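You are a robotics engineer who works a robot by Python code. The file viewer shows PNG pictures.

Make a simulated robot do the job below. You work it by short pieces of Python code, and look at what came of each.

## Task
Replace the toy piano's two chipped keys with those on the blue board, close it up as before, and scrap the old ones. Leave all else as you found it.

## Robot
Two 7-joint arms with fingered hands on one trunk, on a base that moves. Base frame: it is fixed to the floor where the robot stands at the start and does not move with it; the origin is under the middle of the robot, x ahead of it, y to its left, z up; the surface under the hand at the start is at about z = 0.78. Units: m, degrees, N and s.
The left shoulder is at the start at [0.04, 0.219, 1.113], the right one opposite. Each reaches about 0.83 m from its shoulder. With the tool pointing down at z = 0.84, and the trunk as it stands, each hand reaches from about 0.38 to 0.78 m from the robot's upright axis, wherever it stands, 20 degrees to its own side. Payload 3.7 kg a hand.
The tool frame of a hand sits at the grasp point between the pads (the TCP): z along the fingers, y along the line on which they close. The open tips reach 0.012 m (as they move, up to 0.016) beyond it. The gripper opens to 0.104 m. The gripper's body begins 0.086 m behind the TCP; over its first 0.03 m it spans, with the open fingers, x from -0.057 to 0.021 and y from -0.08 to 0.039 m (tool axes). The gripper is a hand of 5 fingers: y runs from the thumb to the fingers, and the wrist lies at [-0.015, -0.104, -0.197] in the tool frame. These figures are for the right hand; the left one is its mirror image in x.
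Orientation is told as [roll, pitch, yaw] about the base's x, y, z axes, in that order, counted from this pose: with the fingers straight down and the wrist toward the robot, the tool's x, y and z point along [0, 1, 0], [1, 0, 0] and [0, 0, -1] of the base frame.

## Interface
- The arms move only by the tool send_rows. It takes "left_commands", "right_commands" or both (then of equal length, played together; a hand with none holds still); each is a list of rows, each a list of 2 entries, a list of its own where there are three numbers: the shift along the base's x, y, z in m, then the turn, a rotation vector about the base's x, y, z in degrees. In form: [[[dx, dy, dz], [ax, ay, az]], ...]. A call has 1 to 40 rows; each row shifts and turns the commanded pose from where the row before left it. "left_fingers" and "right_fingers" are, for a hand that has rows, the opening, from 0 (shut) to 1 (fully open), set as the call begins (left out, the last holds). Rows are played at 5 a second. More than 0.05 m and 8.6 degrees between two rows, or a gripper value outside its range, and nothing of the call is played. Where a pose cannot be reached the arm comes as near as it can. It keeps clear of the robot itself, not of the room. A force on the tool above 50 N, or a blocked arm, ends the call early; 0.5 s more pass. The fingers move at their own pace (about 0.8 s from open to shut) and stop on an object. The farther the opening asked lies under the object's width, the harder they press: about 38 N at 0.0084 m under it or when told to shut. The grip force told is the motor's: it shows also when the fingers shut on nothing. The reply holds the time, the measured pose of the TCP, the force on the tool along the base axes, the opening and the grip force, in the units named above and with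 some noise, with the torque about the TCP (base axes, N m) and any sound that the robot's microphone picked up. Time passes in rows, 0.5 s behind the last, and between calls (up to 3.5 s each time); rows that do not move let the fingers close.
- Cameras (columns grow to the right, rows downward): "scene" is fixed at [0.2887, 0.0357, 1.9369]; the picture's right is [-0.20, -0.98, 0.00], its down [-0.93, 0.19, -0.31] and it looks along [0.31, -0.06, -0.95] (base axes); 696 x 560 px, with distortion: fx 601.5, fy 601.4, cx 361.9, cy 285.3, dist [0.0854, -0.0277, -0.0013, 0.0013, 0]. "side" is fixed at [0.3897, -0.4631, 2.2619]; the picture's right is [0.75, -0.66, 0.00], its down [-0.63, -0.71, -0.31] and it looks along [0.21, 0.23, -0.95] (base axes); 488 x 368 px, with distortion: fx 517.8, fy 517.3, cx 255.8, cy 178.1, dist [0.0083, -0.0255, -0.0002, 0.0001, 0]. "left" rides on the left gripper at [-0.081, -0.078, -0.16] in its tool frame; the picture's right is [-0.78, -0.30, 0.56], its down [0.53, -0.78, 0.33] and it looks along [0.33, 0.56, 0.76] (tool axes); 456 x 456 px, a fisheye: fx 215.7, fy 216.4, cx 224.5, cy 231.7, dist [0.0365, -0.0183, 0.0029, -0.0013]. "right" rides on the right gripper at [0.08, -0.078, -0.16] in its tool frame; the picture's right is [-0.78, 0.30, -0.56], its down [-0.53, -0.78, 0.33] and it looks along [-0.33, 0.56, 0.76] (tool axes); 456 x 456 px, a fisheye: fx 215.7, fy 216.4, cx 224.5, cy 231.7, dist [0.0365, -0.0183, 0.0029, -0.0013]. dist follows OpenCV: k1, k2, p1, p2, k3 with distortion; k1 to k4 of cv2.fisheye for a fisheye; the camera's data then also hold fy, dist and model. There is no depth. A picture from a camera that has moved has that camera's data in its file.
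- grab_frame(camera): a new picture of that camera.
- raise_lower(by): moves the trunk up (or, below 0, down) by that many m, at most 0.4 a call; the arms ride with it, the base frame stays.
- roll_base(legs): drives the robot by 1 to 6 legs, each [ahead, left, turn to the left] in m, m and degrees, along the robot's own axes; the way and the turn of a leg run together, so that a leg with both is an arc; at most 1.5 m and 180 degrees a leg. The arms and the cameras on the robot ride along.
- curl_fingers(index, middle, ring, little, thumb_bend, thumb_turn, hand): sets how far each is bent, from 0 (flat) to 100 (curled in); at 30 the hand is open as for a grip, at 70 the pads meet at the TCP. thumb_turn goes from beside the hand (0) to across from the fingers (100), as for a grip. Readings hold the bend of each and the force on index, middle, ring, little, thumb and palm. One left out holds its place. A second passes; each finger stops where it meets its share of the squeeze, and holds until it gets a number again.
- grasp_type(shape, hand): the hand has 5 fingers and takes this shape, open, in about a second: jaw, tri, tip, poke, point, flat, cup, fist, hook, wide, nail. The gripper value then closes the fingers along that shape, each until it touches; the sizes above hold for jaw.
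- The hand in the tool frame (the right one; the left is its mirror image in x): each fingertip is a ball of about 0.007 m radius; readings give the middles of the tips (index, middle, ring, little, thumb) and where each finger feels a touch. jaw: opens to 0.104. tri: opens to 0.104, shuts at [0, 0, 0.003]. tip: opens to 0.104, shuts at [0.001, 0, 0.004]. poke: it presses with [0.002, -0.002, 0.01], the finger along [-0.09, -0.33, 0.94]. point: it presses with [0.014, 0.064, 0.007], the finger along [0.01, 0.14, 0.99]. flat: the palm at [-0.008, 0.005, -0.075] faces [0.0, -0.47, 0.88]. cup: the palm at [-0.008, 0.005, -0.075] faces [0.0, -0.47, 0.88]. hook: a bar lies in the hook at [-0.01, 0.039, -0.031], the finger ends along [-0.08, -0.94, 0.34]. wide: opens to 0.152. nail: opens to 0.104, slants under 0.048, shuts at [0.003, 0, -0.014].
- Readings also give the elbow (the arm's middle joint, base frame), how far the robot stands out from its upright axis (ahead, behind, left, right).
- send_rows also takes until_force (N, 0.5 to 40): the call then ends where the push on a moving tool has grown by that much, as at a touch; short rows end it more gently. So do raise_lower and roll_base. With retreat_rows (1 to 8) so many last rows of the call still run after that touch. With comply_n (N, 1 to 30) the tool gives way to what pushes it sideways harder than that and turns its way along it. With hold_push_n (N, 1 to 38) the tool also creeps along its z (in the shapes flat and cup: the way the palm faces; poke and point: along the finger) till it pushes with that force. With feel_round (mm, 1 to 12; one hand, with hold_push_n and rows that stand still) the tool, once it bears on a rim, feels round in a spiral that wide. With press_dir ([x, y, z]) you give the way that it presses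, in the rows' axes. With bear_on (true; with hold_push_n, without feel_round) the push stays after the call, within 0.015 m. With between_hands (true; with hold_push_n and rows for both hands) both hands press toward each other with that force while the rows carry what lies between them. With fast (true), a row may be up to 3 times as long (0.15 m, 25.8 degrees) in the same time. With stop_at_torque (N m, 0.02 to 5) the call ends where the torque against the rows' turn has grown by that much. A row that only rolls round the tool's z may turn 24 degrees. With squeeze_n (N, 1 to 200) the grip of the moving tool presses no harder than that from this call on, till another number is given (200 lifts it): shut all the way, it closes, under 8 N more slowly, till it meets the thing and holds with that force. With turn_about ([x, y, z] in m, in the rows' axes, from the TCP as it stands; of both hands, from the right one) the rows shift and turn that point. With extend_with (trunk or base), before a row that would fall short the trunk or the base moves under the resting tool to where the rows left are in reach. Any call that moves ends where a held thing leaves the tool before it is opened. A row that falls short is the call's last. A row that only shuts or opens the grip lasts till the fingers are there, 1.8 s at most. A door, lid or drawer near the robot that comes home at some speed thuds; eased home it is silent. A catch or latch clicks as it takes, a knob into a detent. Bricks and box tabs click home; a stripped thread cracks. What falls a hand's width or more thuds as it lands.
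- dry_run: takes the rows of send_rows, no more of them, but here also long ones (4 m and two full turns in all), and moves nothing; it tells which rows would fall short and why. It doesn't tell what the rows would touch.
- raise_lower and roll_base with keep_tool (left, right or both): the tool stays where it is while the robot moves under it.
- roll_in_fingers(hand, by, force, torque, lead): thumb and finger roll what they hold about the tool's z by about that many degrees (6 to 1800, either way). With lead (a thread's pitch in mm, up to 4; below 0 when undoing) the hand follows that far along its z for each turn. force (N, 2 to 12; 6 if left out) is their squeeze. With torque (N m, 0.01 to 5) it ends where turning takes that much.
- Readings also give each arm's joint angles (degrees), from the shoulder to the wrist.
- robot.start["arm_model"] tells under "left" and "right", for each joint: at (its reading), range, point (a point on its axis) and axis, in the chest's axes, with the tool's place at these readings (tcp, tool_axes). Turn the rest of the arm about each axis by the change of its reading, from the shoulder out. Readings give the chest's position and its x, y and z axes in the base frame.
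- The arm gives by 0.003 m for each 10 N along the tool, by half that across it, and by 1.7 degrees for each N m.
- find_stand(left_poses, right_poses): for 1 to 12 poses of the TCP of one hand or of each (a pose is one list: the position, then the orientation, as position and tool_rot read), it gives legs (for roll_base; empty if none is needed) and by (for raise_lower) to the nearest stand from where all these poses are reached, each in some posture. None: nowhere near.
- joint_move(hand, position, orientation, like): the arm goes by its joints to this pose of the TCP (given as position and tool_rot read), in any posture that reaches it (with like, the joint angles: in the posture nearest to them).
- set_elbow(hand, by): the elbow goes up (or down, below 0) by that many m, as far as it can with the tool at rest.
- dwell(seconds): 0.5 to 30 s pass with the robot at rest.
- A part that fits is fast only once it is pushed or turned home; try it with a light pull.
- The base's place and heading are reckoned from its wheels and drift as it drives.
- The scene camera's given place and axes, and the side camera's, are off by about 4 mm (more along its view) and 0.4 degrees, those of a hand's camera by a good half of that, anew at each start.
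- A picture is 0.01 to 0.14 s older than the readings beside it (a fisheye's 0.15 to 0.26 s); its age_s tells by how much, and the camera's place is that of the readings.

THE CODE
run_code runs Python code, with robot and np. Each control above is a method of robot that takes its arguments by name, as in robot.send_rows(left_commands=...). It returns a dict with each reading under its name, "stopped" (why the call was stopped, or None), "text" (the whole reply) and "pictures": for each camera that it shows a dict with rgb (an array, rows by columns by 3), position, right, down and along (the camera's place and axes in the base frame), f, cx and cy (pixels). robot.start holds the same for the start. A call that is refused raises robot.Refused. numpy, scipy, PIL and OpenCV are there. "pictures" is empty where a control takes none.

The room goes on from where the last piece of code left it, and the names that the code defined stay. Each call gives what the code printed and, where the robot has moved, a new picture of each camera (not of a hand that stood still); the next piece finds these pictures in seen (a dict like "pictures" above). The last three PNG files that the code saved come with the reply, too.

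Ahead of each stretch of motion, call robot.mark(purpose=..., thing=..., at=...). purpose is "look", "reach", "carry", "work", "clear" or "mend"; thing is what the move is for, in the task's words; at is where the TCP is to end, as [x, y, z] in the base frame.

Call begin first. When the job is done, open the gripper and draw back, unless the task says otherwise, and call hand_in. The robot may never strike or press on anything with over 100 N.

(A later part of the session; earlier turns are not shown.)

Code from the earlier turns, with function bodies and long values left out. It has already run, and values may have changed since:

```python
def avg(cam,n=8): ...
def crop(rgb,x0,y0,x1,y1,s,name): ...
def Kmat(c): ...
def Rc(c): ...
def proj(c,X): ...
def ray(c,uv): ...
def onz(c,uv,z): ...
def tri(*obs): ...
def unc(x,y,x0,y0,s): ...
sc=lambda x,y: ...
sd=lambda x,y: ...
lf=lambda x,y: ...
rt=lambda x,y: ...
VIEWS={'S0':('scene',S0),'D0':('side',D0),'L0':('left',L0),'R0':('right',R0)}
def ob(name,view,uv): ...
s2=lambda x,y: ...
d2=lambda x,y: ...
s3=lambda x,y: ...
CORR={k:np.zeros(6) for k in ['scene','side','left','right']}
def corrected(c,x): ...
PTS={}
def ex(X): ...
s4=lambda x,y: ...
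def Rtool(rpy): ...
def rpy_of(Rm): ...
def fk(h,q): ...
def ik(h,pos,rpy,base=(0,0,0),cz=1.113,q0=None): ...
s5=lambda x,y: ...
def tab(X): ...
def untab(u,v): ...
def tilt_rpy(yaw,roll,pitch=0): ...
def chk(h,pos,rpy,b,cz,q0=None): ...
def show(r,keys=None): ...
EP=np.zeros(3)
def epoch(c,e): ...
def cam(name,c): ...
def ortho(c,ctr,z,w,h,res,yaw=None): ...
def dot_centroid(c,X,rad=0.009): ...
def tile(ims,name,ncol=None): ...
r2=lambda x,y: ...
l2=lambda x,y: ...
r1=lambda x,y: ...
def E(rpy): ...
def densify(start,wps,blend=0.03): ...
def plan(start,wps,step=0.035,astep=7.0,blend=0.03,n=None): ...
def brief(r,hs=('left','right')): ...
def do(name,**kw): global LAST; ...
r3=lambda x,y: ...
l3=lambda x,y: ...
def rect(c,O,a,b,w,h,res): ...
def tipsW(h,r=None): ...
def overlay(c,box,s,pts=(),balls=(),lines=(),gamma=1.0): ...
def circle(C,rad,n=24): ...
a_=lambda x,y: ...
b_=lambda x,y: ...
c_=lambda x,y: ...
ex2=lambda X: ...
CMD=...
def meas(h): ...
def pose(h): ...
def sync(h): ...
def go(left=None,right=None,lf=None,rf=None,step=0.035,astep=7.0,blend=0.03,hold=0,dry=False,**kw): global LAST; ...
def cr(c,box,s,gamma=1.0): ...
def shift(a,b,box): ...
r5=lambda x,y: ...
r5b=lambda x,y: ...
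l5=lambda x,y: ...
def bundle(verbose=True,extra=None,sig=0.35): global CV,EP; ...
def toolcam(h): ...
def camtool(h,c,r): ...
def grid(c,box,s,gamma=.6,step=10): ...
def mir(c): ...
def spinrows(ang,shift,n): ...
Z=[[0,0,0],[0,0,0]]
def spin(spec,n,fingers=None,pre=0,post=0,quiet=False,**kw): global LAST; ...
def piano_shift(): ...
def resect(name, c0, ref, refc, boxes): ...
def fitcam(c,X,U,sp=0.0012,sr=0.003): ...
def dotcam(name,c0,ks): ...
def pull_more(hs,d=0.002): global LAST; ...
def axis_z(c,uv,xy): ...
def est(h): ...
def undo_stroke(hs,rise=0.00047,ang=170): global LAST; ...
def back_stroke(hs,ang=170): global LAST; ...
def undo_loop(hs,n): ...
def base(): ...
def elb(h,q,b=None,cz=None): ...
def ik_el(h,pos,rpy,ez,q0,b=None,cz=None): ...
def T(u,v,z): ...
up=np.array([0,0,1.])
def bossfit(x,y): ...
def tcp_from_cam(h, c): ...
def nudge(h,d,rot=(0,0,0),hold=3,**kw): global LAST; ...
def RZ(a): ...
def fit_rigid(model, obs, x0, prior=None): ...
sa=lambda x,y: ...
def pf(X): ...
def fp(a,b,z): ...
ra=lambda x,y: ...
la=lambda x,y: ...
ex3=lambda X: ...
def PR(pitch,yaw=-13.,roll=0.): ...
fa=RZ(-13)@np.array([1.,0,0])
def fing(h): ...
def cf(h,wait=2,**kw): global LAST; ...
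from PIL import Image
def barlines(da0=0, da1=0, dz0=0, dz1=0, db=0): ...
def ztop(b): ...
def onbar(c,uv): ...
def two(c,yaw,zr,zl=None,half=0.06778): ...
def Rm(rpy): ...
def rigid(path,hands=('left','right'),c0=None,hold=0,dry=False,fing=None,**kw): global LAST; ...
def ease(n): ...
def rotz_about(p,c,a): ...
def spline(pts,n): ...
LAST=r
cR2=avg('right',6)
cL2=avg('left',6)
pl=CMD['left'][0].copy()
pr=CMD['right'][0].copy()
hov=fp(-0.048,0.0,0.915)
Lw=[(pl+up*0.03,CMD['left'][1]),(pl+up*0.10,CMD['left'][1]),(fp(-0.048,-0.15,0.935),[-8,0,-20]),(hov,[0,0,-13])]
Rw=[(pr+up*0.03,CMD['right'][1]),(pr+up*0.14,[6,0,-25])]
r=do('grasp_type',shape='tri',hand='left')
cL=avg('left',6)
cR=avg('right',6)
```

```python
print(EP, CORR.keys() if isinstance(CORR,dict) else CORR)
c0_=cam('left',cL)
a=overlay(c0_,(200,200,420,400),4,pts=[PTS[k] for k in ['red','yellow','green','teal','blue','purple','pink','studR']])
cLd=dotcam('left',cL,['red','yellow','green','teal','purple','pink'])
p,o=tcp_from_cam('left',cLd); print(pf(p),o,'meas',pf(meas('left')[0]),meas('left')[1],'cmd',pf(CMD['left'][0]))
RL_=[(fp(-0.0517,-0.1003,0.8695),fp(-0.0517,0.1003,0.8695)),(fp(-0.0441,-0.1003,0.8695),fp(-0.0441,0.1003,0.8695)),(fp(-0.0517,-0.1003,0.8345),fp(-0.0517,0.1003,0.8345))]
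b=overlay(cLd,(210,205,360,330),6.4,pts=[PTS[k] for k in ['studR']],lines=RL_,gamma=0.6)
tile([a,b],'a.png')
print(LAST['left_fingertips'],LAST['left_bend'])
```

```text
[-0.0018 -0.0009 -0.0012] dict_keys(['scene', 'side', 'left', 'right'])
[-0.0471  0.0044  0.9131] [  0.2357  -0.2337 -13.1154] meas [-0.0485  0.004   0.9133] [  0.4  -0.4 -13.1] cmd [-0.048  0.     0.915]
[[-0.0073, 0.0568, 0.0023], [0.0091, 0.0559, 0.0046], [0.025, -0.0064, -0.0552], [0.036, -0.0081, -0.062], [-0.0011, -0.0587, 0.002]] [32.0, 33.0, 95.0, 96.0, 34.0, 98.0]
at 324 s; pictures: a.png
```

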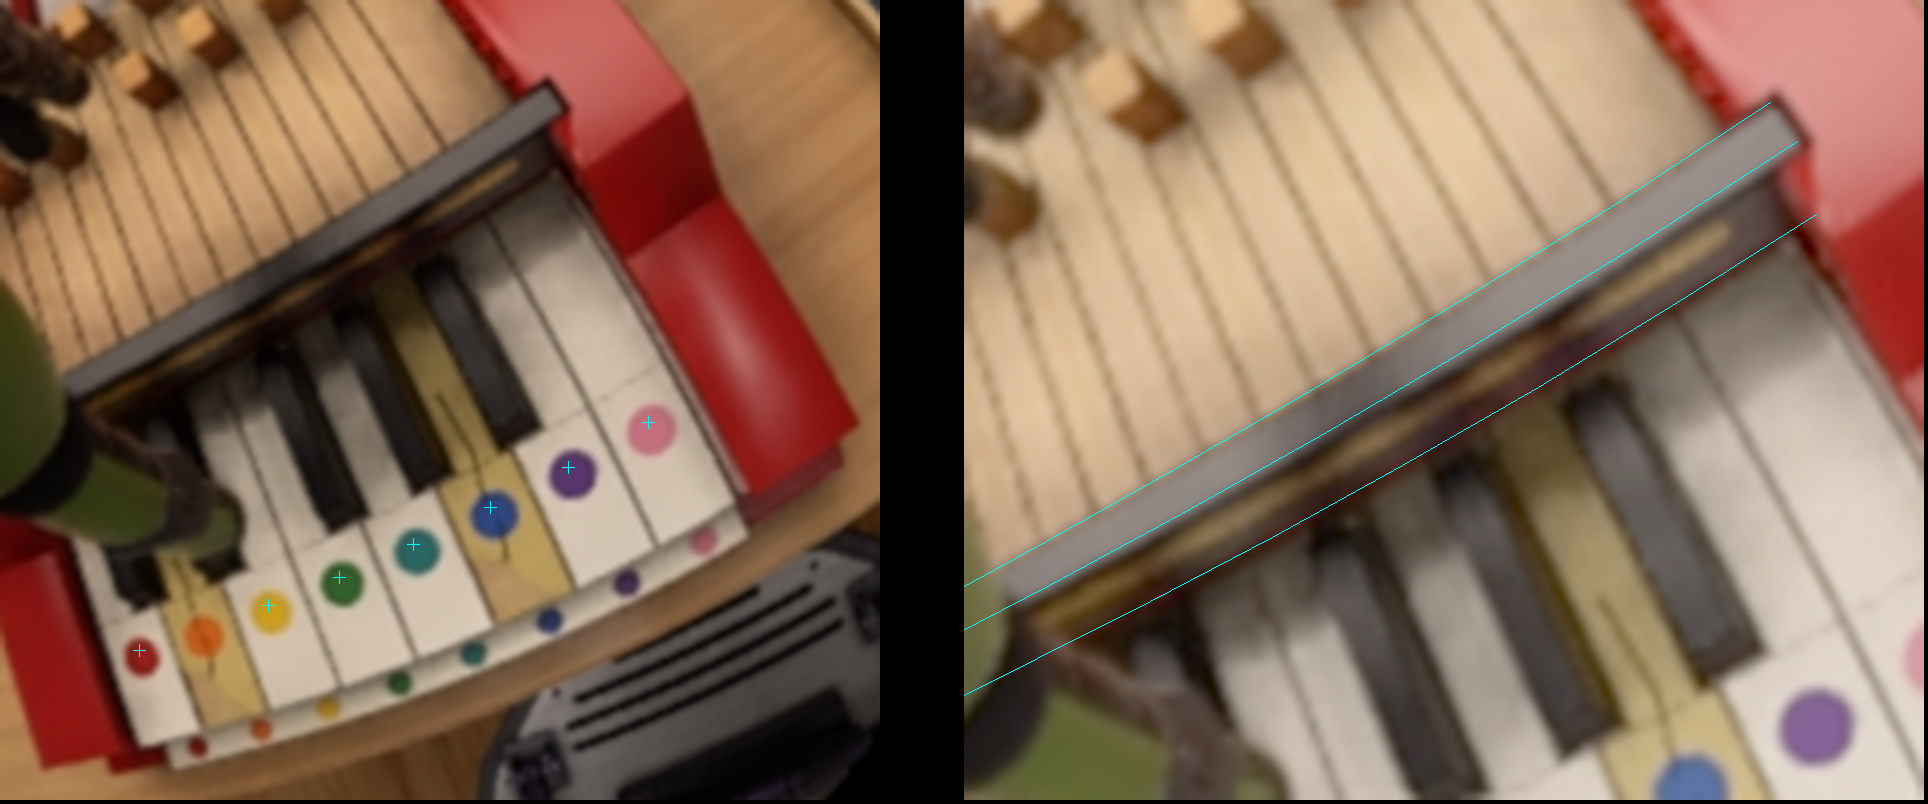

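```python
def fix(h,c,w=0.7):
    p,o=tcp_from_cam(h,c); m=meas(h)
    CMD[h]=[w*np.array(p)+(1-w)*(m[0]+OFF), np.array(CMD[h][1],float)]
    return CMD[h]
OFF=np.zeros(3)
fix('left',cLd); print(pf(CMD['left'][0]))
GRAIL=fp(-0.0479,0.0,0.8605)
r=go(left=[(fp(-0.0479,0,0.895),[0,0,-13]),(GRAIL,[0,0,-13])],lf=0.25,step=0.009,hold=1)
cL=dotcam('left',avg('left',4),['red','yellow','green','teal','purple','pink'])
print(pf(tcp_from_cam('left',cL)[0]),tcp_from_cam('left',cL)[1],LAST['left_fingertips'])
tile([overlay(cL,(170,170,390,390),4,lines=RL_,gamma=0.6)],'a.png')
```

```text
[-0.0475  0.0043  0.9132]
t 325.8 stopped: None
  left [0.5941, -0.0554, 0.8617] [0.4, -0.4, -13.1] F [0.3, -0.5, 0.3] T [-0.04, -0.01, 0.01] gap 0.0228 grip 0.1 ff [0.1, 0.0, 0.0, 0.0, 0.1, 0.0]
    q [79.0, 31.6, -90.4, 121.0, 41.5, -90.8, 91.4] elbow(tab) [0.476 0.383 1.065] chest z 1.1188
  >> left joints allow a turn about the tool's z of: [240.0, -90.0]
    left meas-cmd mm [-1.3 -0.8  1.2] [ 0.4 -0.4 -0.1]
[-0.0473  0.0001  0.8612] [  0.2228  -0.2855 -13.1143] [[-0.0093, 0.0192, 0.0046], [0.0089, 0.0199, 0.004], [0.0257, -0.0069, -0.0564], [0.036, -0.0081, -0.062], [0.0004, -0.0189, 0.0033]]
at 326 s; pictures: scene, left, side, a.png
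```

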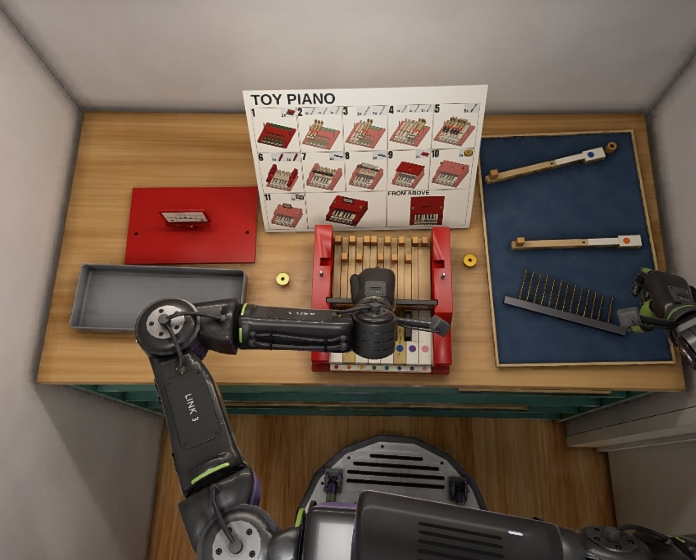

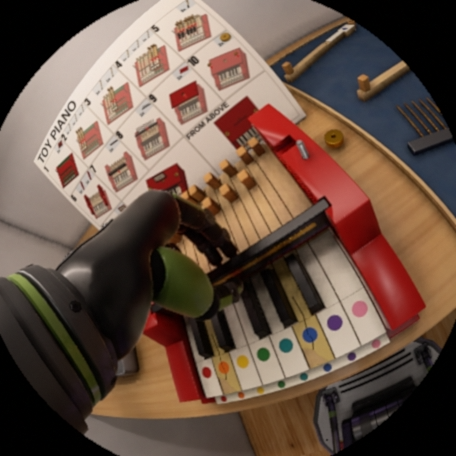

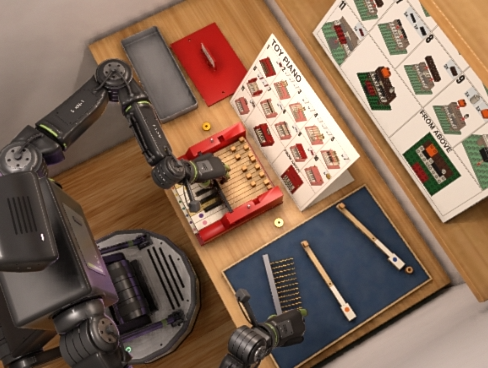

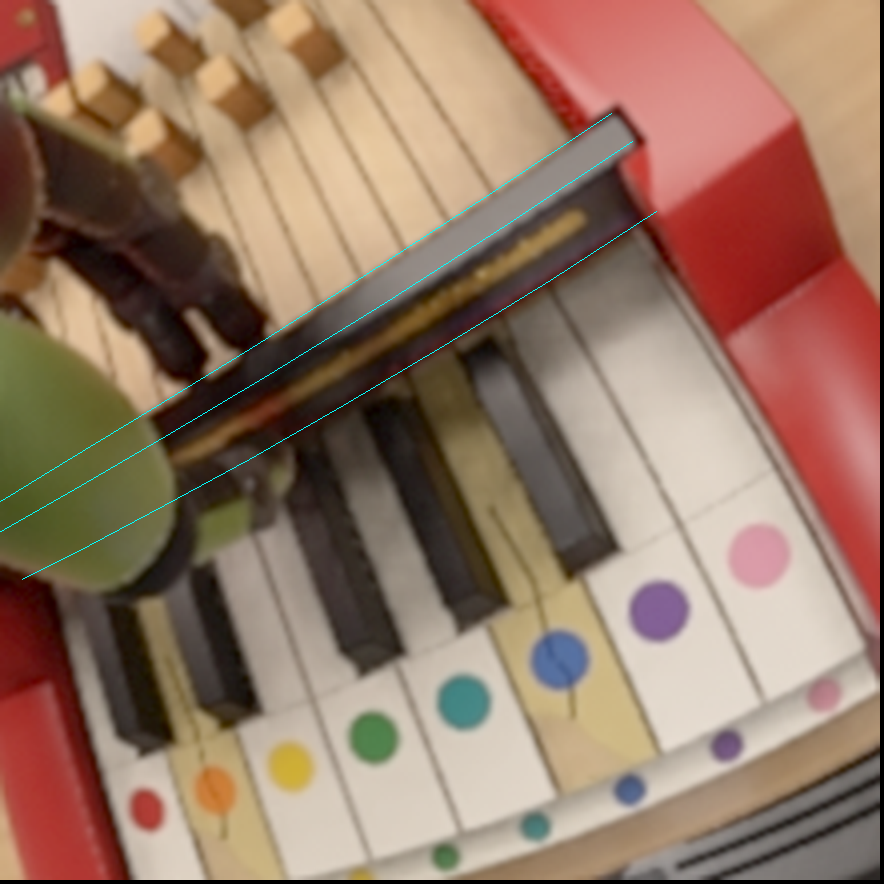

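```python
VIEWS['L19']=('left',cL)
r=go(left=[(GRAIL-fa*0.0004,[0,0,-13])],lf=0,hold=5,squeeze_n=12)
print(LAST['left_fingertips'])
cL=dotcam('left',avg('left',4),['red','yellow','green','teal','purple','pink']); VIEWS['L20']=('left',cL)
RAIL_GRIP=(tcp_from_cam('left',cL),CMD['left'][0].copy()); print(pf(RAIL_GRIP[0][0]),RAIL_GRIP[0][1])
a=overlay(cL,(170,170,390,390),4,lines=RL_,gamma=0.6)
robot.mark(purpose='carry',thing='black rail over the keys',at=T(0.505,0.45,0.81).tolist())
r=go(left=[(CMD['left'][0]+up*0.006,[0,0,-13])],step=0.002,hold=3)
cL=dotcam('left',avg('left',4),['red','yellow','green','teal','purple','pink'])
RL2=[(A+up*0.006,B+up*0.006) for A,B in RL_]
tile([a,overlay(cL,(170,170,390,390),4,lines=RL2,gamma=0.6)],'a.png')
```

```text
t 327.9 stopped: None
  left [0.5941, -0.0553, 0.8615] [0.4, -0.4, -13.1] F [0.5, -0.5, 0.3] T [0.02, -0.01, 0.06] gap 0.0048 grip 11.5 ff [7.5, 4.4, 0.0, 0.1, 11.2, 0.0]
    q [78.9, 31.6, -90.4, 121.0, 41.4, -90.9, 91.5] elbow(tab) [0.477 0.384 1.064] chest z 1.1188
  >> left_mean force: [0.57, 0.13, 0.01]
  >> left_touch: [[-0.0105, 0.006, 0.0041], [0.0078, 0.0059, 0.003], -, -, [-0.0007, -0.004, 0.0028]]
  >> right_mean force: [-0.23, 0.12, 0.09]
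  >> left joints allow a turn about the tool's z of: [240.0, -90.0]
    left meas-cmd mm [-0.9 -0.7  1. ] [ 0.4 -0.4 -0.1]
[[-0.0102, 0.0099, 0.004], [0.0082, 0.0112, 0.0039], [0.0247, -0.0056, -0.0647], [0.037, -0.0063, -0.0703], [-0.0006, -0.0104, 0.0029]]
[-0.0475  0.0002  0.8609] [  0.2142  -0.295  -13.0338]
t 329.6 stopped: None
  left [0.5944, -0.0551, 0.8679] [0.4, -0.4, -13.1] F [1.1, -0.2, -0.9] T [0.04, 0.0, 0.04] gap 0.0042 grip 12.1 ff [7.3, 4.5, 0.0, 0.0, 11.2, 0.1]
    q [79.4, 31.6, -89.8, 121.3, 42.2, -91.4, 91.3] elbow(tab) [0.48  0.384 1.069] chest z 1.1188
  >> left_mean force: [0.84, -0.22, -0.71]
  >> left_touch: [[-0.0098, 0.0063, 0.0035], [0.0085, 0.0055, 0.0032], -, -, [-0.0007, -0.004, 0.0027]]
  >> right_mean force: [0.04, 0.01, 0.42]
  >> left joints allow a turn about the tool's z of: [240.0, -90.0]
    left meas-cmd mm [-0.6 -0.5  1.4] [ 0.4 -0.4 -0.1]
at 330 s; pictures: scene, left, side, a.png
```

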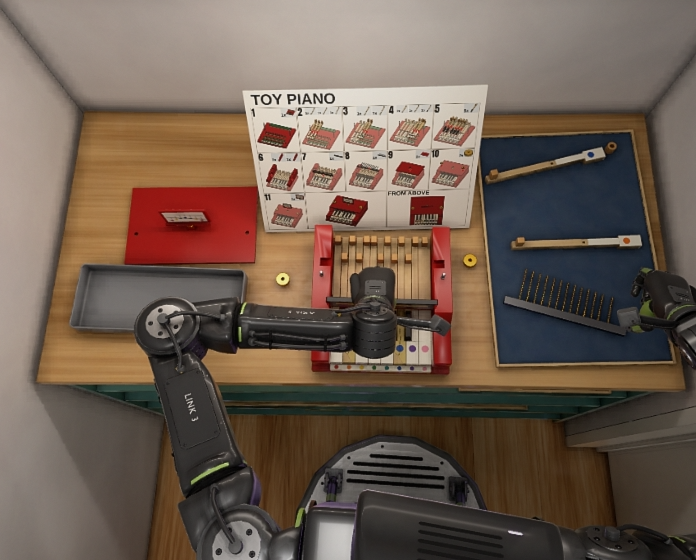

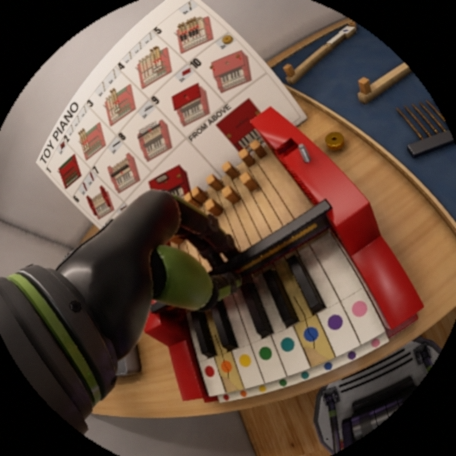

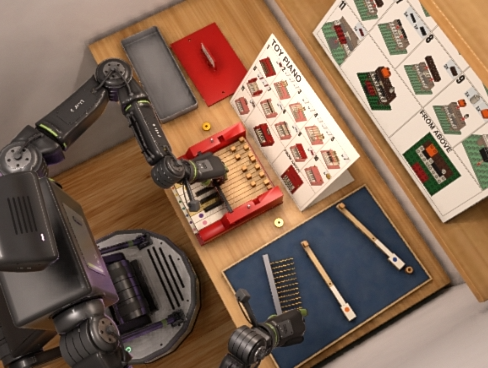

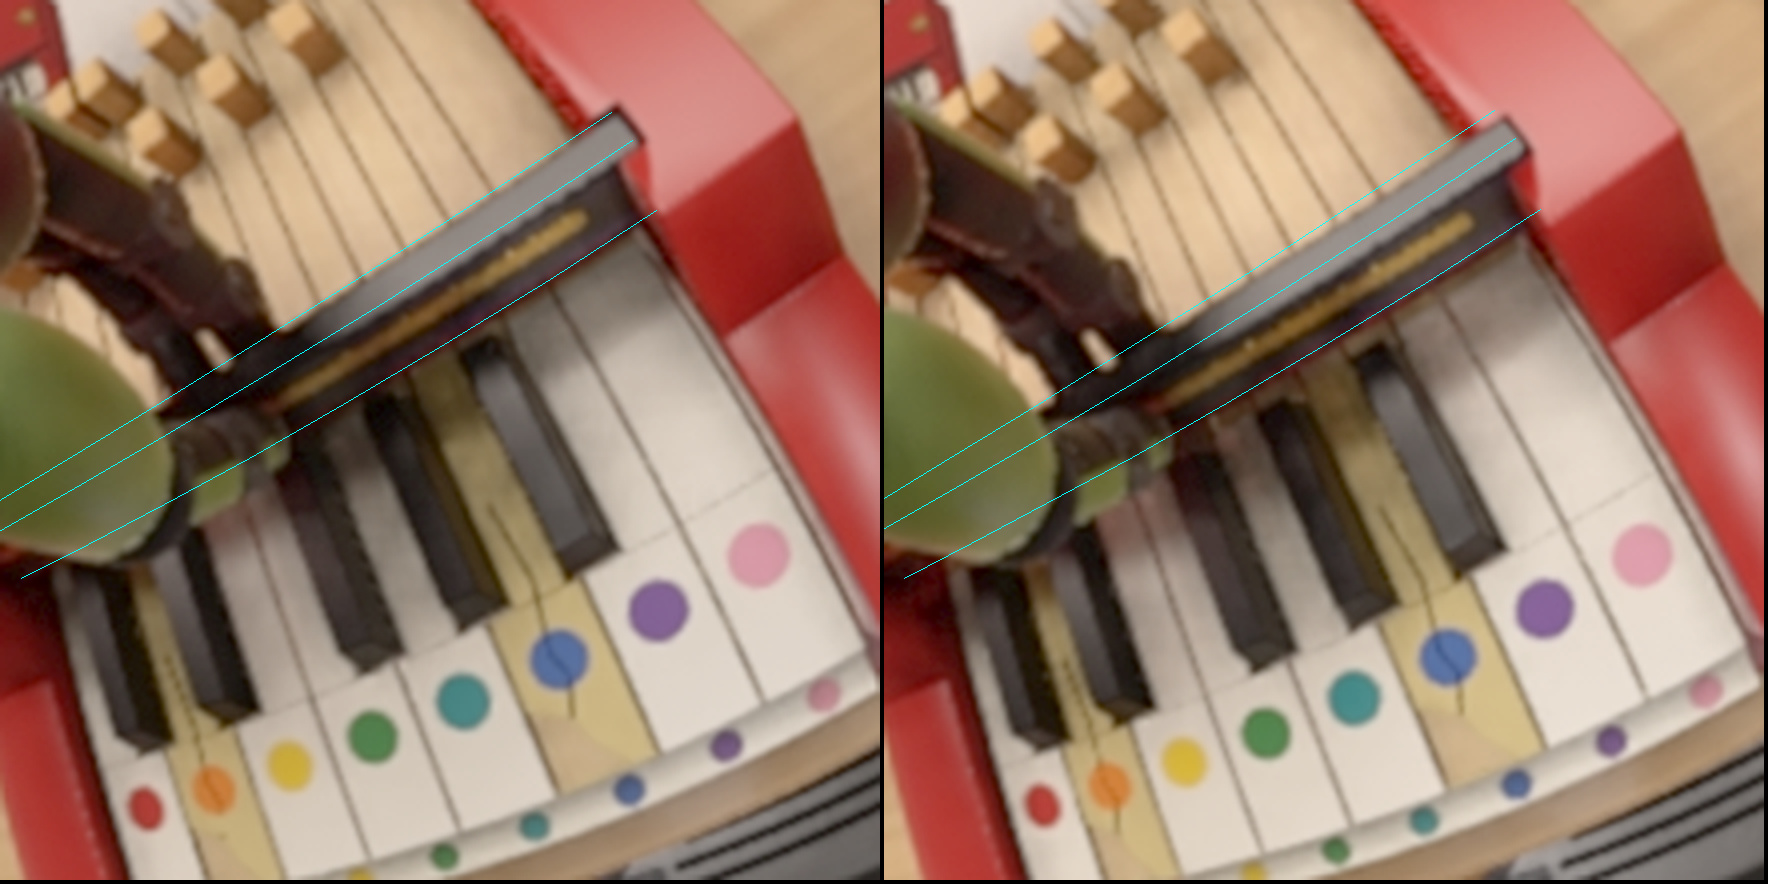

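```python
r=go(left=[(CMD['left'][0]+fa*0.0005,[0,0,-11.0])],astep=1.0,hold=4)
print(LAST['left_fingertips'])
cL=dotcam('left',avg('left',4),['red','yellow','green','teal','purple','pink'])
S=avg('scene',4); oS=ortho(cam('scene',S),fp(-0.04,0,0.875),0.875,0.30,0.14,0.0003)[0]
tile([overlay(cL,(170,170,390,390),4,lines=RL2,gamma=0.6),oS],'a.png')
```

```text
t 331.5 stopped: None
  left [0.5943, -0.0552, 0.8683] [0.2, -0.1, -11.2] F [1.3, -0.7, -0.5] T [0.03, 0.0, 0.0] gap 0.0033 grip 12.3 ff [7.0, 5.5, 0.1, 0.1, 11.8, 0.1]
    q [79.2, 31.0, -89.5, 121.0, 42.3, -92.8, 92.7] elbow(tab) [0.481 0.381 1.066] chest z 1.1188
  >> left_mean force: [0.46, -0.33, 0.05]
  >> left_touch: [[-0.0099, 0.0051, 0.0044], [0.0088, 0.0058, 0.0047], -, -, [-0.0013, -0.004, 0.0018]]
  >> right_mean force: [-0.04, -0.01, 0.02]
  >> left joints allow a turn about the tool's z of: [240.0, -90.0]
    left meas-cmd mm [-1.2 -0.5  1.8] [ 0.2 -0.1 -0.2]
[[-0.0102, 0.0099, 0.004], [0.0089, 0.0107, 0.0043], [0.0254, -0.0049, -0.0641], [0.0369, -0.0065, -0.0711], [-0.0006, -0.0104, 0.0029]]
at 332 s; pictures: scene, side
```

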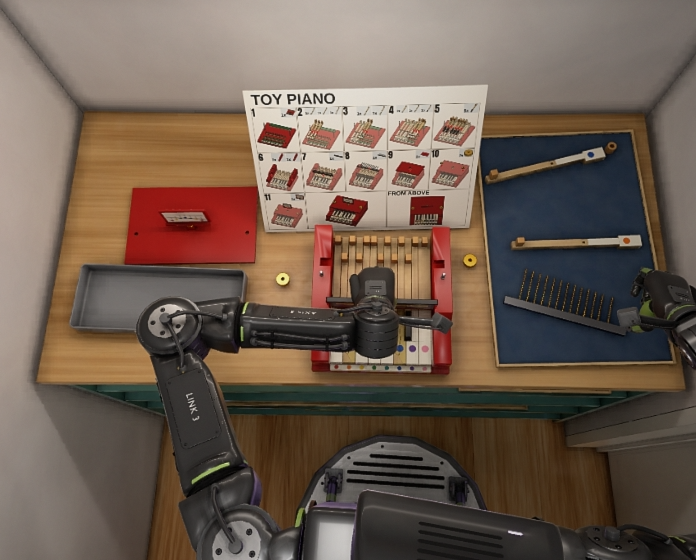

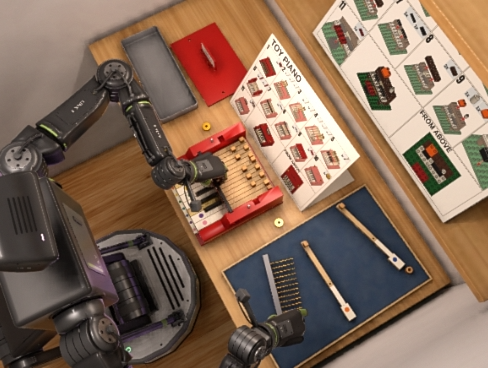

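```python
a=overlay(cL,(170,170,390,390),4,lines=RL2,gamma=0.6)
print(a.shape,oS.shape)
Image.fromarray(a).save('c1.png'); Image.fromarray(oS).save('c2.png')
print(pf(tcp_from_cam('left',cL)[0]),tcp_from_cam('left',cL)[1])
```

```text
(880, 880, 3) (467, 1000, 3)
[-0.0474  0.      0.8667] [  0.1416  -0.0672 -11.3069]
at 332 s; pictures: c1.png, c2.png
```

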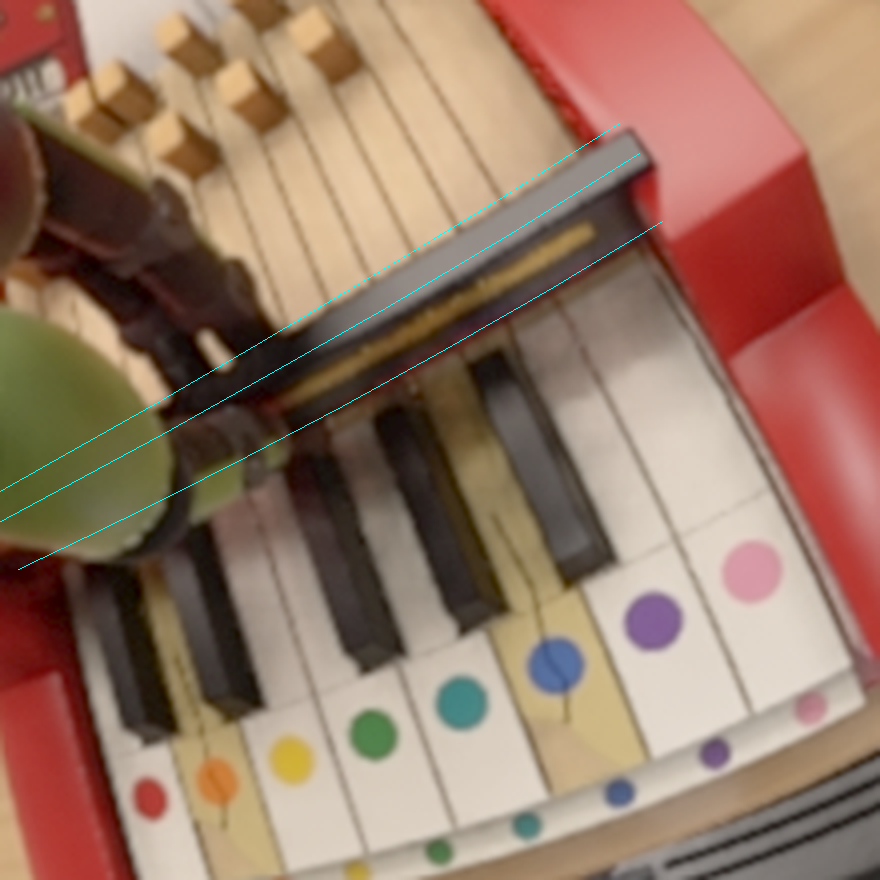

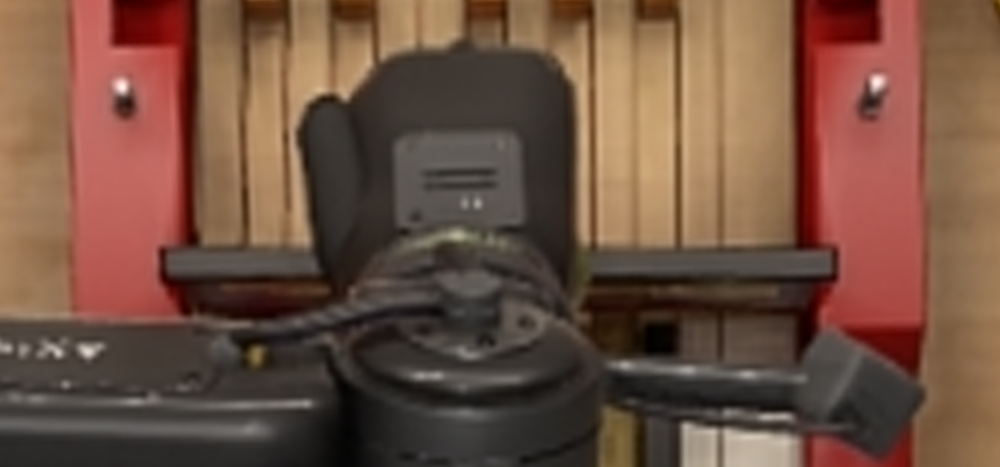

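```python
p=CMD['left'][0].copy()
r=go(left=[(p+up*0.003+fa*0.0002,[0,0,-10.2]),(p+up*0.046+fa*0.0002,[0,0,-10.2])],step=0.004,blend=0,until_force=3.0,hold=2)
print(LAST['left_fingertips'])
cL=dotcam('left',avg('left',4),['red','yellow','green','teal','purple','pink']); VIEWS['L21']=('left',cL)
pt,ot=tcp_from_cam('left',cL); print(pf(pt),ot)
dz=pt[2]-0.8609
a=overlay(cL,(170,150,390,370),4,lines=[(A+up*dz,B+up*dz) for A,B in RL_],gamma=0.6)
Image.fromarray(a).save('c1.png')
S=avg('scene',4); oS=ortho(cam('scene',S),fp(-0.04,0,0.8695+dz),0.8695+dz,0.30,0.14,0.0003)[0]; Image.fromarray(oS).save('c2.png')
```

```text
t 334.9 stopped: None
  left [0.5945, -0.0549, 0.914] [0.5, -0.1, -10.8] F [-0.6, -0.2, -0.5] T [0.01, 0.01, 0.0] gap 0.0027 grip 11.9 ff [6.9, 5.2, 0.0, 0.1, 12.2, 0.1]
    q [84.3, 30.6, -85.5, 121.7, 49.5, -96.6, 91.6] elbow(tab) [0.486 0.377 1.09 ] chest z 1.119
  >> left_mean force: [-0.06, -0.02, -0.38]
  >> left_touch: [[-0.0105, 0.005, 0.0042], [0.0083, 0.0058, 0.0031], -, -, [-0.0015, -0.0049, 0.0031]]
  >> right_mean force: [-0.14, 0.04, 0.06]
  >> left joints allow a turn about the tool's z of: [240.0, -90.0]
    left meas-cmd mm [-1.2 -0.2  1.5] [ 0.5 -0.1 -0.6]
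[[-0.0102, 0.0099, 0.004], [0.0089, 0.0107, 0.0043], [0.0254, -0.0049, -0.0641], [0.0369, -0.0065, -0.0711], [-0.0006, -0.0104, 0.0029]]
[-0.0479 -0.0004  0.9129] [  0.362   -0.0265 -10.8515]
at 335 s; pictures: scene, left, side, c1.png, c2.png
```

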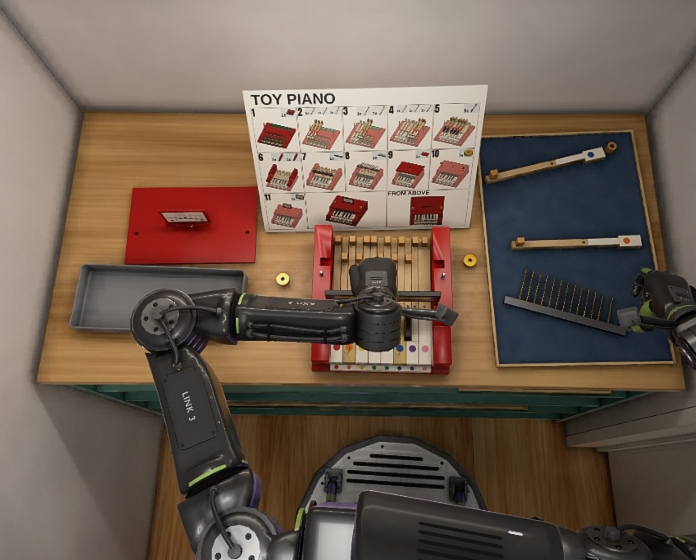

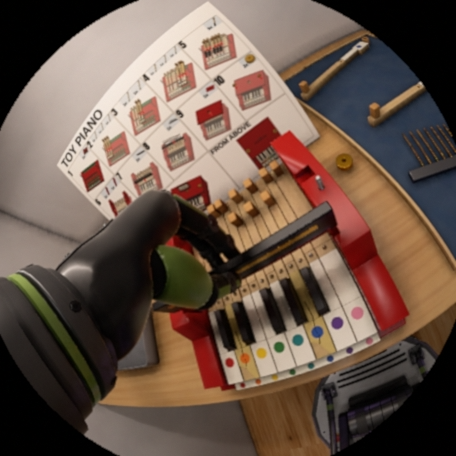

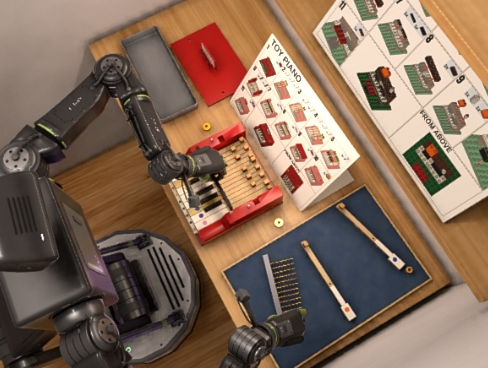

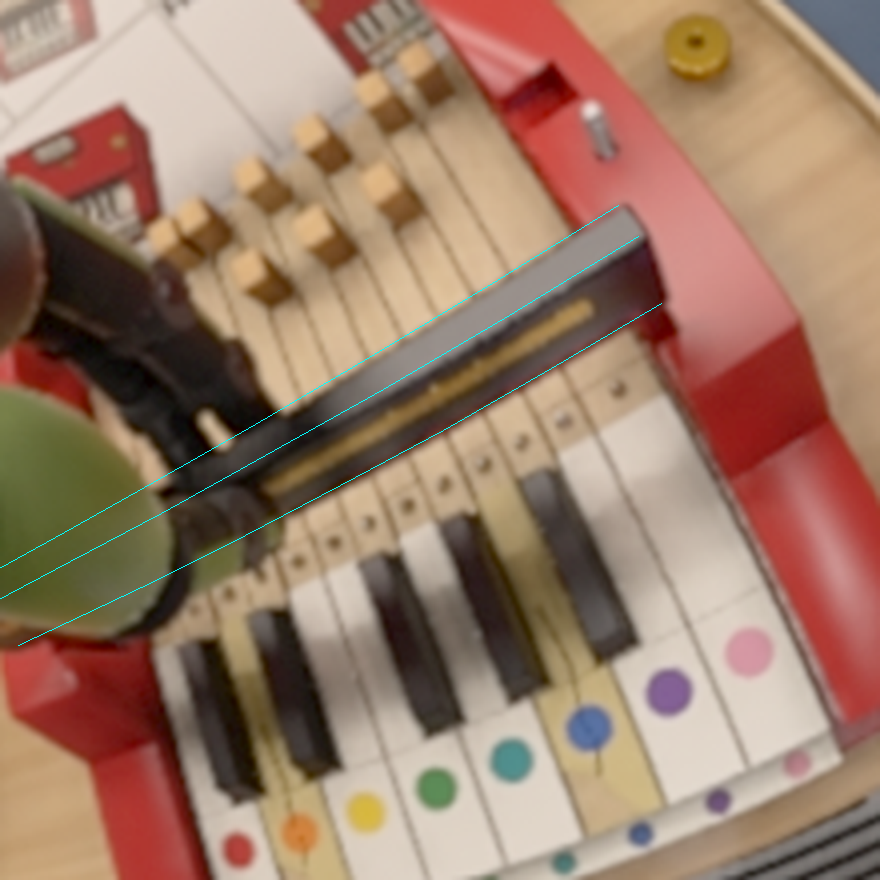

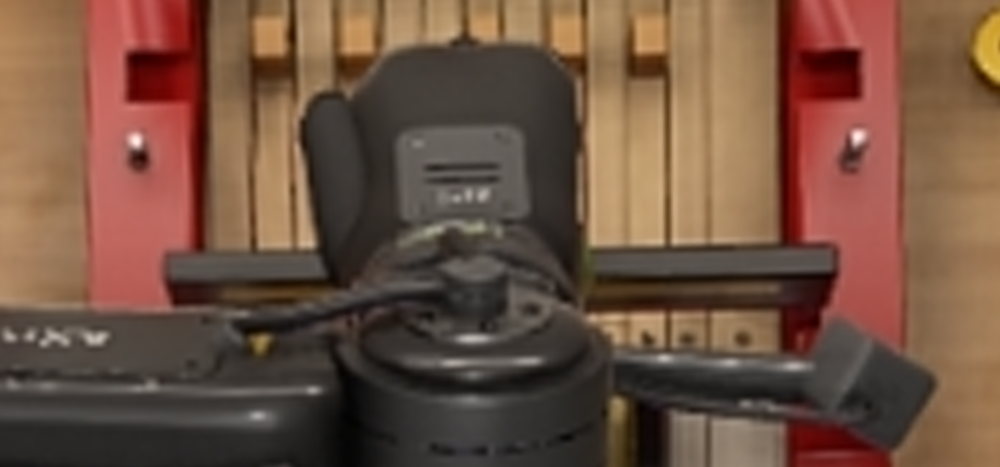

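```python
qL=LAST['left_joint angles']; b1=base()
for (u,v) in [(0.50,0.44),(0.505,0.46)]:
    for z in (0.91,0.81):
        for ez in (1.09,1.03,0.98):
            print((u,v,z),ez,ik_el('left',T(u,v,z),[0,0,-11],ez,qL,b1,1.119))
RAILP=T(0.50,0.445,0.8085)
W=[(fp(-0.055,0.12,0.92),[1,0,-10.5]),(T(0.505,0.41,0.90),[1.5,0,-11]),(RAILP+up*0.04,[1.5,0,-11]),(RAILP+up*0.008,[1.5,0,-11])]
r=go(left=W,dry=True)
```

```text
(0.5, 0.44, 0.91) 1.09 (0.0, array([ 105.,  111., -104.,  132.,   69.,  -60.,   29.]), array([0.119, 0.551, 1.09 ]))
(0.5, 0.44, 0.91) 1.03 (0.0, array([ 131.,  116., -122.,  132.,   67.,  -72.,   24.]), array([0.126, 0.541, 1.03 ]))
(0.5, 0.44, 0.91) 0.98 (0.0, array([ 148.,  122., -131.,  132.,   64.,  -82.,   19.]), array([0.141, 0.525, 0.98 ]))
(0.5, 0.44, 0.81) 1.09 (0.0, array([ 102.,  108., -125.,  127.,   50.,  -43.,   39.]), array([0.133, 0.554, 1.09 ]))
(0.5, 0.44, 0.81) 1.03 (0.0, array([ 126.,  117., -139.,  127.,   52.,  -53.,   28.]), array([0.116, 0.538, 1.03 ]))
(0.5, 0.44, 0.81) 0.98 (0.0, array([ 139.,  125., -144.,  127.,   51.,  -62.,   20.]), array([0.11 , 0.517, 0.98 ]))
(0.505, 0.46, 0.91) 1.09 (0.0, array([ 105.,  112., -103.,  128.,   72.,  -59.,   24.]), array([0.118, 0.551, 1.09 ]))
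(0.505, 0.46, 0.91) 1.03 (0.0, array([ 131.,  116., -121.,  128.,   69.,  -71.,   20.]), array([0.126, 0.541, 1.03 ]))
(0.505, 0.46, 0.91) 0.98 (0.0, array([ 149.,  122., -130.,  128.,   65.,  -81.,   15.]), array([0.141, 0.525, 0.98 ]))
(0.505, 0.46, 0.81) 1.09 (0.0, array([ 102.,  109., -123.,  123.,   54.,  -41.,   33.]), array([0.131, 0.554, 1.09 ]))
(0.505, 0.46, 0.81) 1.03 (0.0, array([ 126.,  117., -138.,  123.,   55.,  -52.,   23.]), array([0.115, 0.538, 1.03 ]))
(0.505, 0.46, 0.81) 0.98 (0.0, array([ 139.,  125., -143.,  123.,   55.,  -61.,   16.]), array([0.111, 0.517, 0.98 ]))
15 rows every row is in reach
left fingertips at the last pose, as now bent (base frame): [[0.591, 0.315, 0.813], [0.595, 0.333, 0.814], [0.582, 0.35, 0.883], [0.584, 0.362, 0.89], [0.573, 0.328, 0.815]]
at 335 s; pictures: scene, side
```

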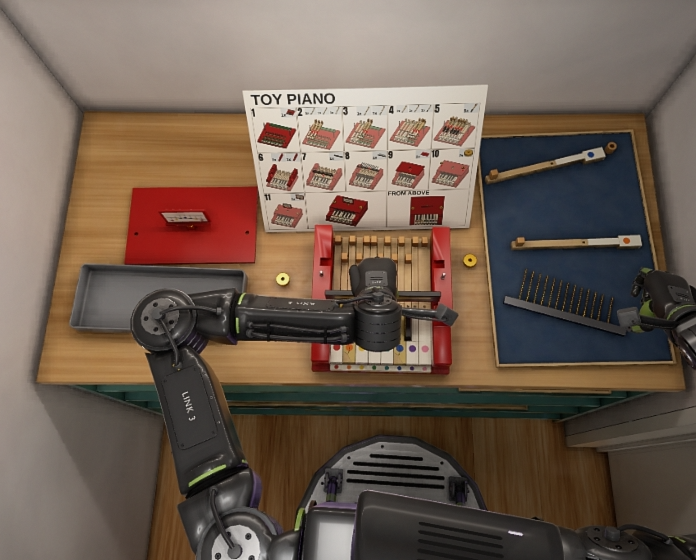

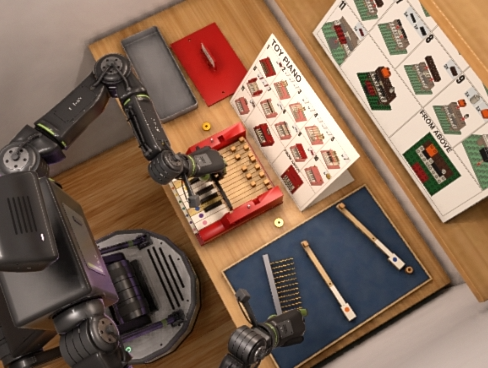

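```python
W=[(fp(-0.055,0.12,0.922),[-0.8,0,-10.5]),(T(0.505,0.42,0.905),[-1.5,0,-11]),(RAILP+up*0.04,[-1.5,0,-11]),(RAILP+up*0.007,[-1.5,0,-11])]
r=go(left=W,step=0.028)
r=go(left=[(RAILP-up*0.008,[-1.5,0,-11])],step=0.002,until_force=2.0)
r=do('dwell',seconds=0.5)
cL=avg('left',4)
Image.fromarray(cr(cL,(140,130,400,390),3.5,0.7)).save('c1.png')
```

```text
t 339.5 stopped: None
  left [0.5827, 0.3272, 0.8182] [-1.1, -0.1, -11.4] F [0.1, 0.0, -0.3] T [0.0, -0.01, 0.07] gap 0.0037 grip 12.0 ff [7.1, 5.4, 0.0, 0.0, 12.3, 0.0]
    q [74.3, 106.2, -99.9, 127.2, 51.8, -36.1, 44.1] elbow(tab) [0.146 0.564 1.13 ] chest z 1.1146
  >> left_touch: [[-0.0101, 0.0044, 0.0041], [0.0087, 0.0063, 0.0046], -, -, [-0.0007, -0.0036, 0.0038]]
  >> left joints allow a turn about the tool's z of: [10.0, -130.0]
    left meas-cmd mm [-1.2 -0.1  2.7] [ 0.4 -0.1 -0.4]
t 341.5 stopped: stopped in row 8 (left hand): the force on the tool changed by as much as was asked; the commanded pose now lies on the row's line, as far along as the tool got
  left [0.5827, 0.326, 0.8072] [-1.1, -0.1, -11.4] F [0.9, -0.4, -0.2] T [0.01, 0.01, -0.04] gap 0.0038 grip 11.8 ff [7.0, 5.6, 0.1, 0.0, 12.6, 0.0]
    q [73.9, 105.2, -101.4, 126.4, 49.2, -34.8, 46.2] elbow(tab) [0.148 0.56  1.128] chest z 1.1146
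  >> left_touch: [[-0.01, 0.0049, 0.0043], [0.0088, 0.006, 0.003], -, -, [-0.0013, -0.0047, 0.0021]]
  >> left joints allow a turn about the tool's z of: [10.0, -130.0]
  >> stopped in row 8 (left hand): the force on the tool changed by as much as was asked; the commanded pose now lies on the row's line, as far along as the tool got
    left meas-cmd mm [-1.2 -1.3 -0. ] [ 0.4 -0.1 -0.4]
t 342.0 stopped: None
  left [0.5828, 0.326, 0.8073] [-1.1, -0.1, -11.4] F [-0.2, -0.6, 0.0] T [0.05, -0.01, -0.03] gap 0.0038 grip 12.0 ff [6.9, 5.6, 0.0, 0.0, 12.6, 0.1]
    q [73.9, 105.2, -101.4, 126.4, 49.2, -34.8, 46.2] elbow(tab) [0.148 0.56  1.128] chest z 1.1146
  right [0.4816, -0.4626, 0.9236] [6.0, 0.1, -25.5] F [0.8, -0.2, 0.0] T [0.01, 0.0, 0.01] gap 0.026 grip 0.2 ff [0.1, 0.0, 0.0, 0.0, 0.1, 0.0]
    q [25.3, 75.8, -16.6, 121.6, 61.0, -74.9, 48.3] elbow(tab) [ 0.214 -0.498  1.049] chest z 1.1146
  >> left_mean force: [-0.31, 0.04, -0.37]
  >> left_touch: [[-0.0104, 0.0048, 0.0033], [0.0091, 0.0059, 0.0032], -, -, [-0.0014, -0.0038, 0.0031]]
  >> right_mean force: [0.07, 0.1, 0.25]
at 342 s; pictures: scene, left, side, c1.png
```

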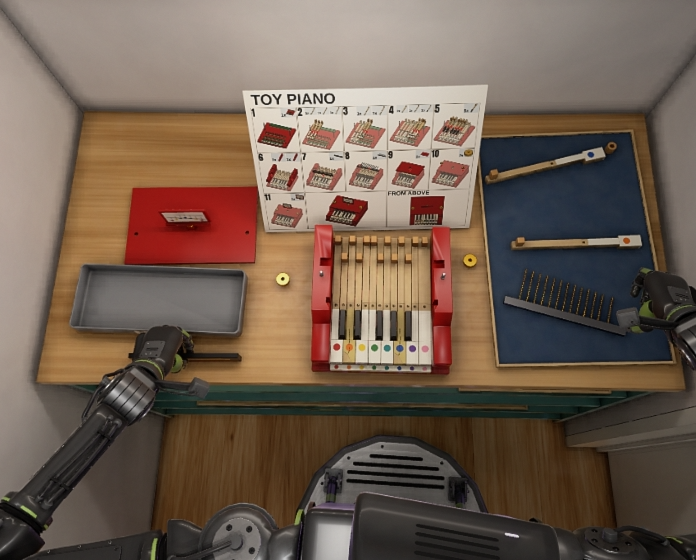

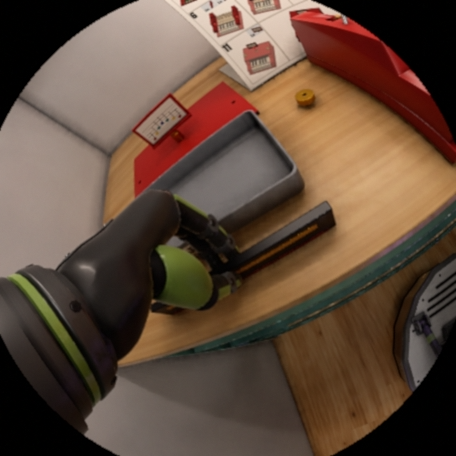

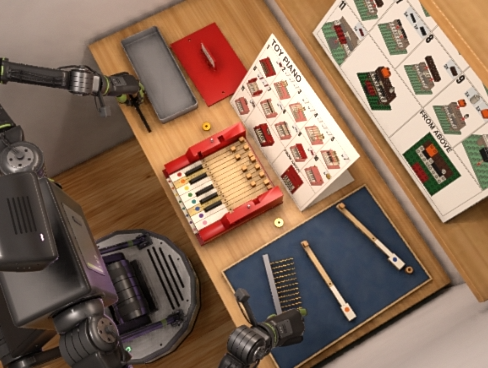

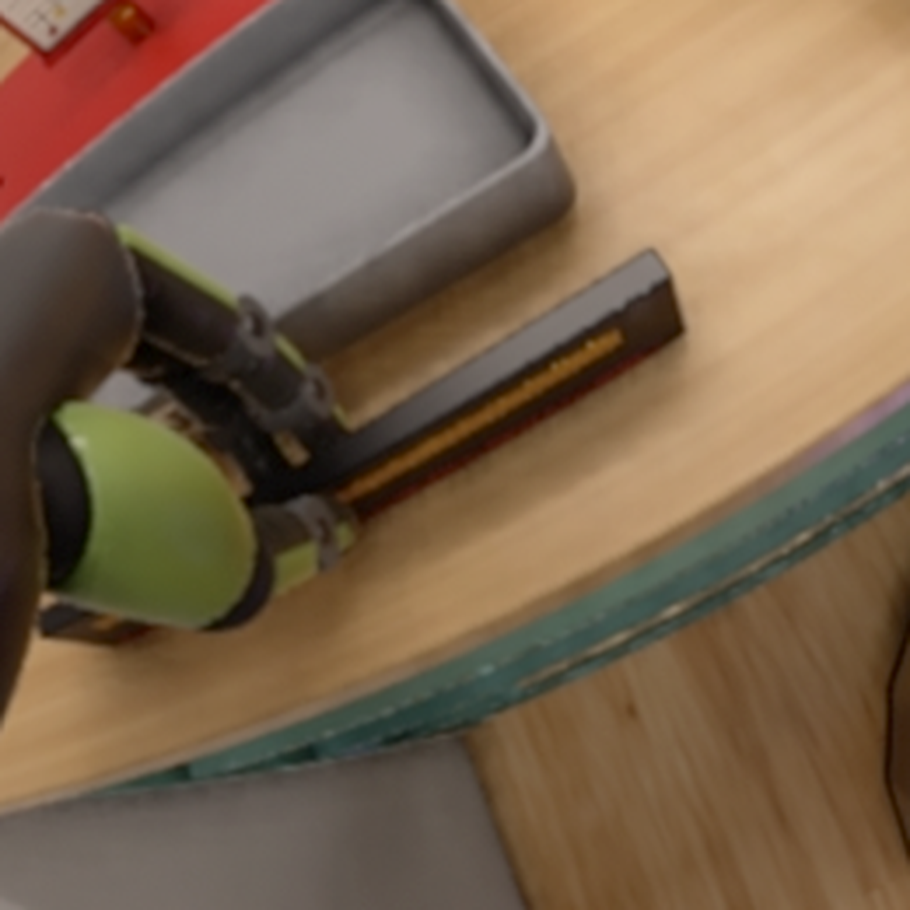

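```python
r=go(left=[(CMD['left'][0]-up*0.001,CMD['left'][1])],hold=2)
robot.mark(purpose='clear',thing='black rail over the keys',at=(CMD['left'][0]+up*0.05).tolist())
RAIL_PARK=(CMD['left'][0].copy(),CMD['left'][1].copy(),meas('left'),base())
r=go(left=[(CMD['left'][0]+up*0.0003,CMD['left'][1])],lf=0.25,hold=3)
cL=avg('left',6); VIEWS['L22']=('left',cL)
Image.fromarray(cr(cL,(140,130,400,390),3.5,0.7)).save('c1.png')
S2=avg('scene',12); D2=avg('side',12); VIEWS['S2']=('scene',S2); VIEWS['D2']=('side',D2)
oS=ortho(cam('scene',S2),fp(-0.02,0,0.829),0.829,0.28,0.30,0.00025)[0]; Image.fromarray(oS).save('c2.png')
```

```text
t 342.7 stopped: None
  left [0.5829, 0.3271, 0.8077] [-1.1, -0.2, -11.4] F [-1.0, 0.9, 0.5] T [0.06, 0.0, 0.01] gap 0.0038 grip 11.9 ff [7.0, 5.6, 0.0, 0.0, 12.7, 0.0]
    q [73.9, 105.2, -101.6, 126.5, 48.8, -34.9, 46.5] elbow(tab) [0.149 0.564 1.129] chest z 1.1146
  >> left_mean force: [-0.16, 0.6, 1.0]
  >> left_touch: [[-0.0102, 0.0048, 0.0044], [0.0093, 0.0067, 0.0041], -, -, [-0.0013, -0.0054, 0.0024]]
  >> right_mean force: [-0.23, 0.35, -0.13]
  >> left joints allow a turn about the tool's z of: [10.0, -130.0]
    left meas-cmd mm [-1.  -0.2  1.5] [ 0.4 -0.2 -0.4]
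t 344.4 stopped: None
  left [0.5835, 0.3264, 0.8068] [-1.1, -0.2, -11.4] F [0.4, -0.3, -0.5] T [0.02, 0.02, 0.02] gap 0.0269 grip 0.0 ff [0.0, 0.0, 0.0, 0.1, 0.0, 0.0]
    q [73.9, 105.3, -101.6, 126.5, 48.7, -34.7, 46.6] elbow(tab) [0.15  0.561 1.13 ] chest z 1.1146
  >> left_mean force: [0.24, -0.2, -0.24]
  >> right_mean force: [0.17, 0.18, -0.12]
  >> left joints allow a turn about the tool's z of: [10.0, -130.0]
    left meas-cmd mm [-0.4 -0.9  0.3] [ 0.4 -0.2 -0.4]
at 344 s; pictures: scene, left, side, c1.png, c2.png
```

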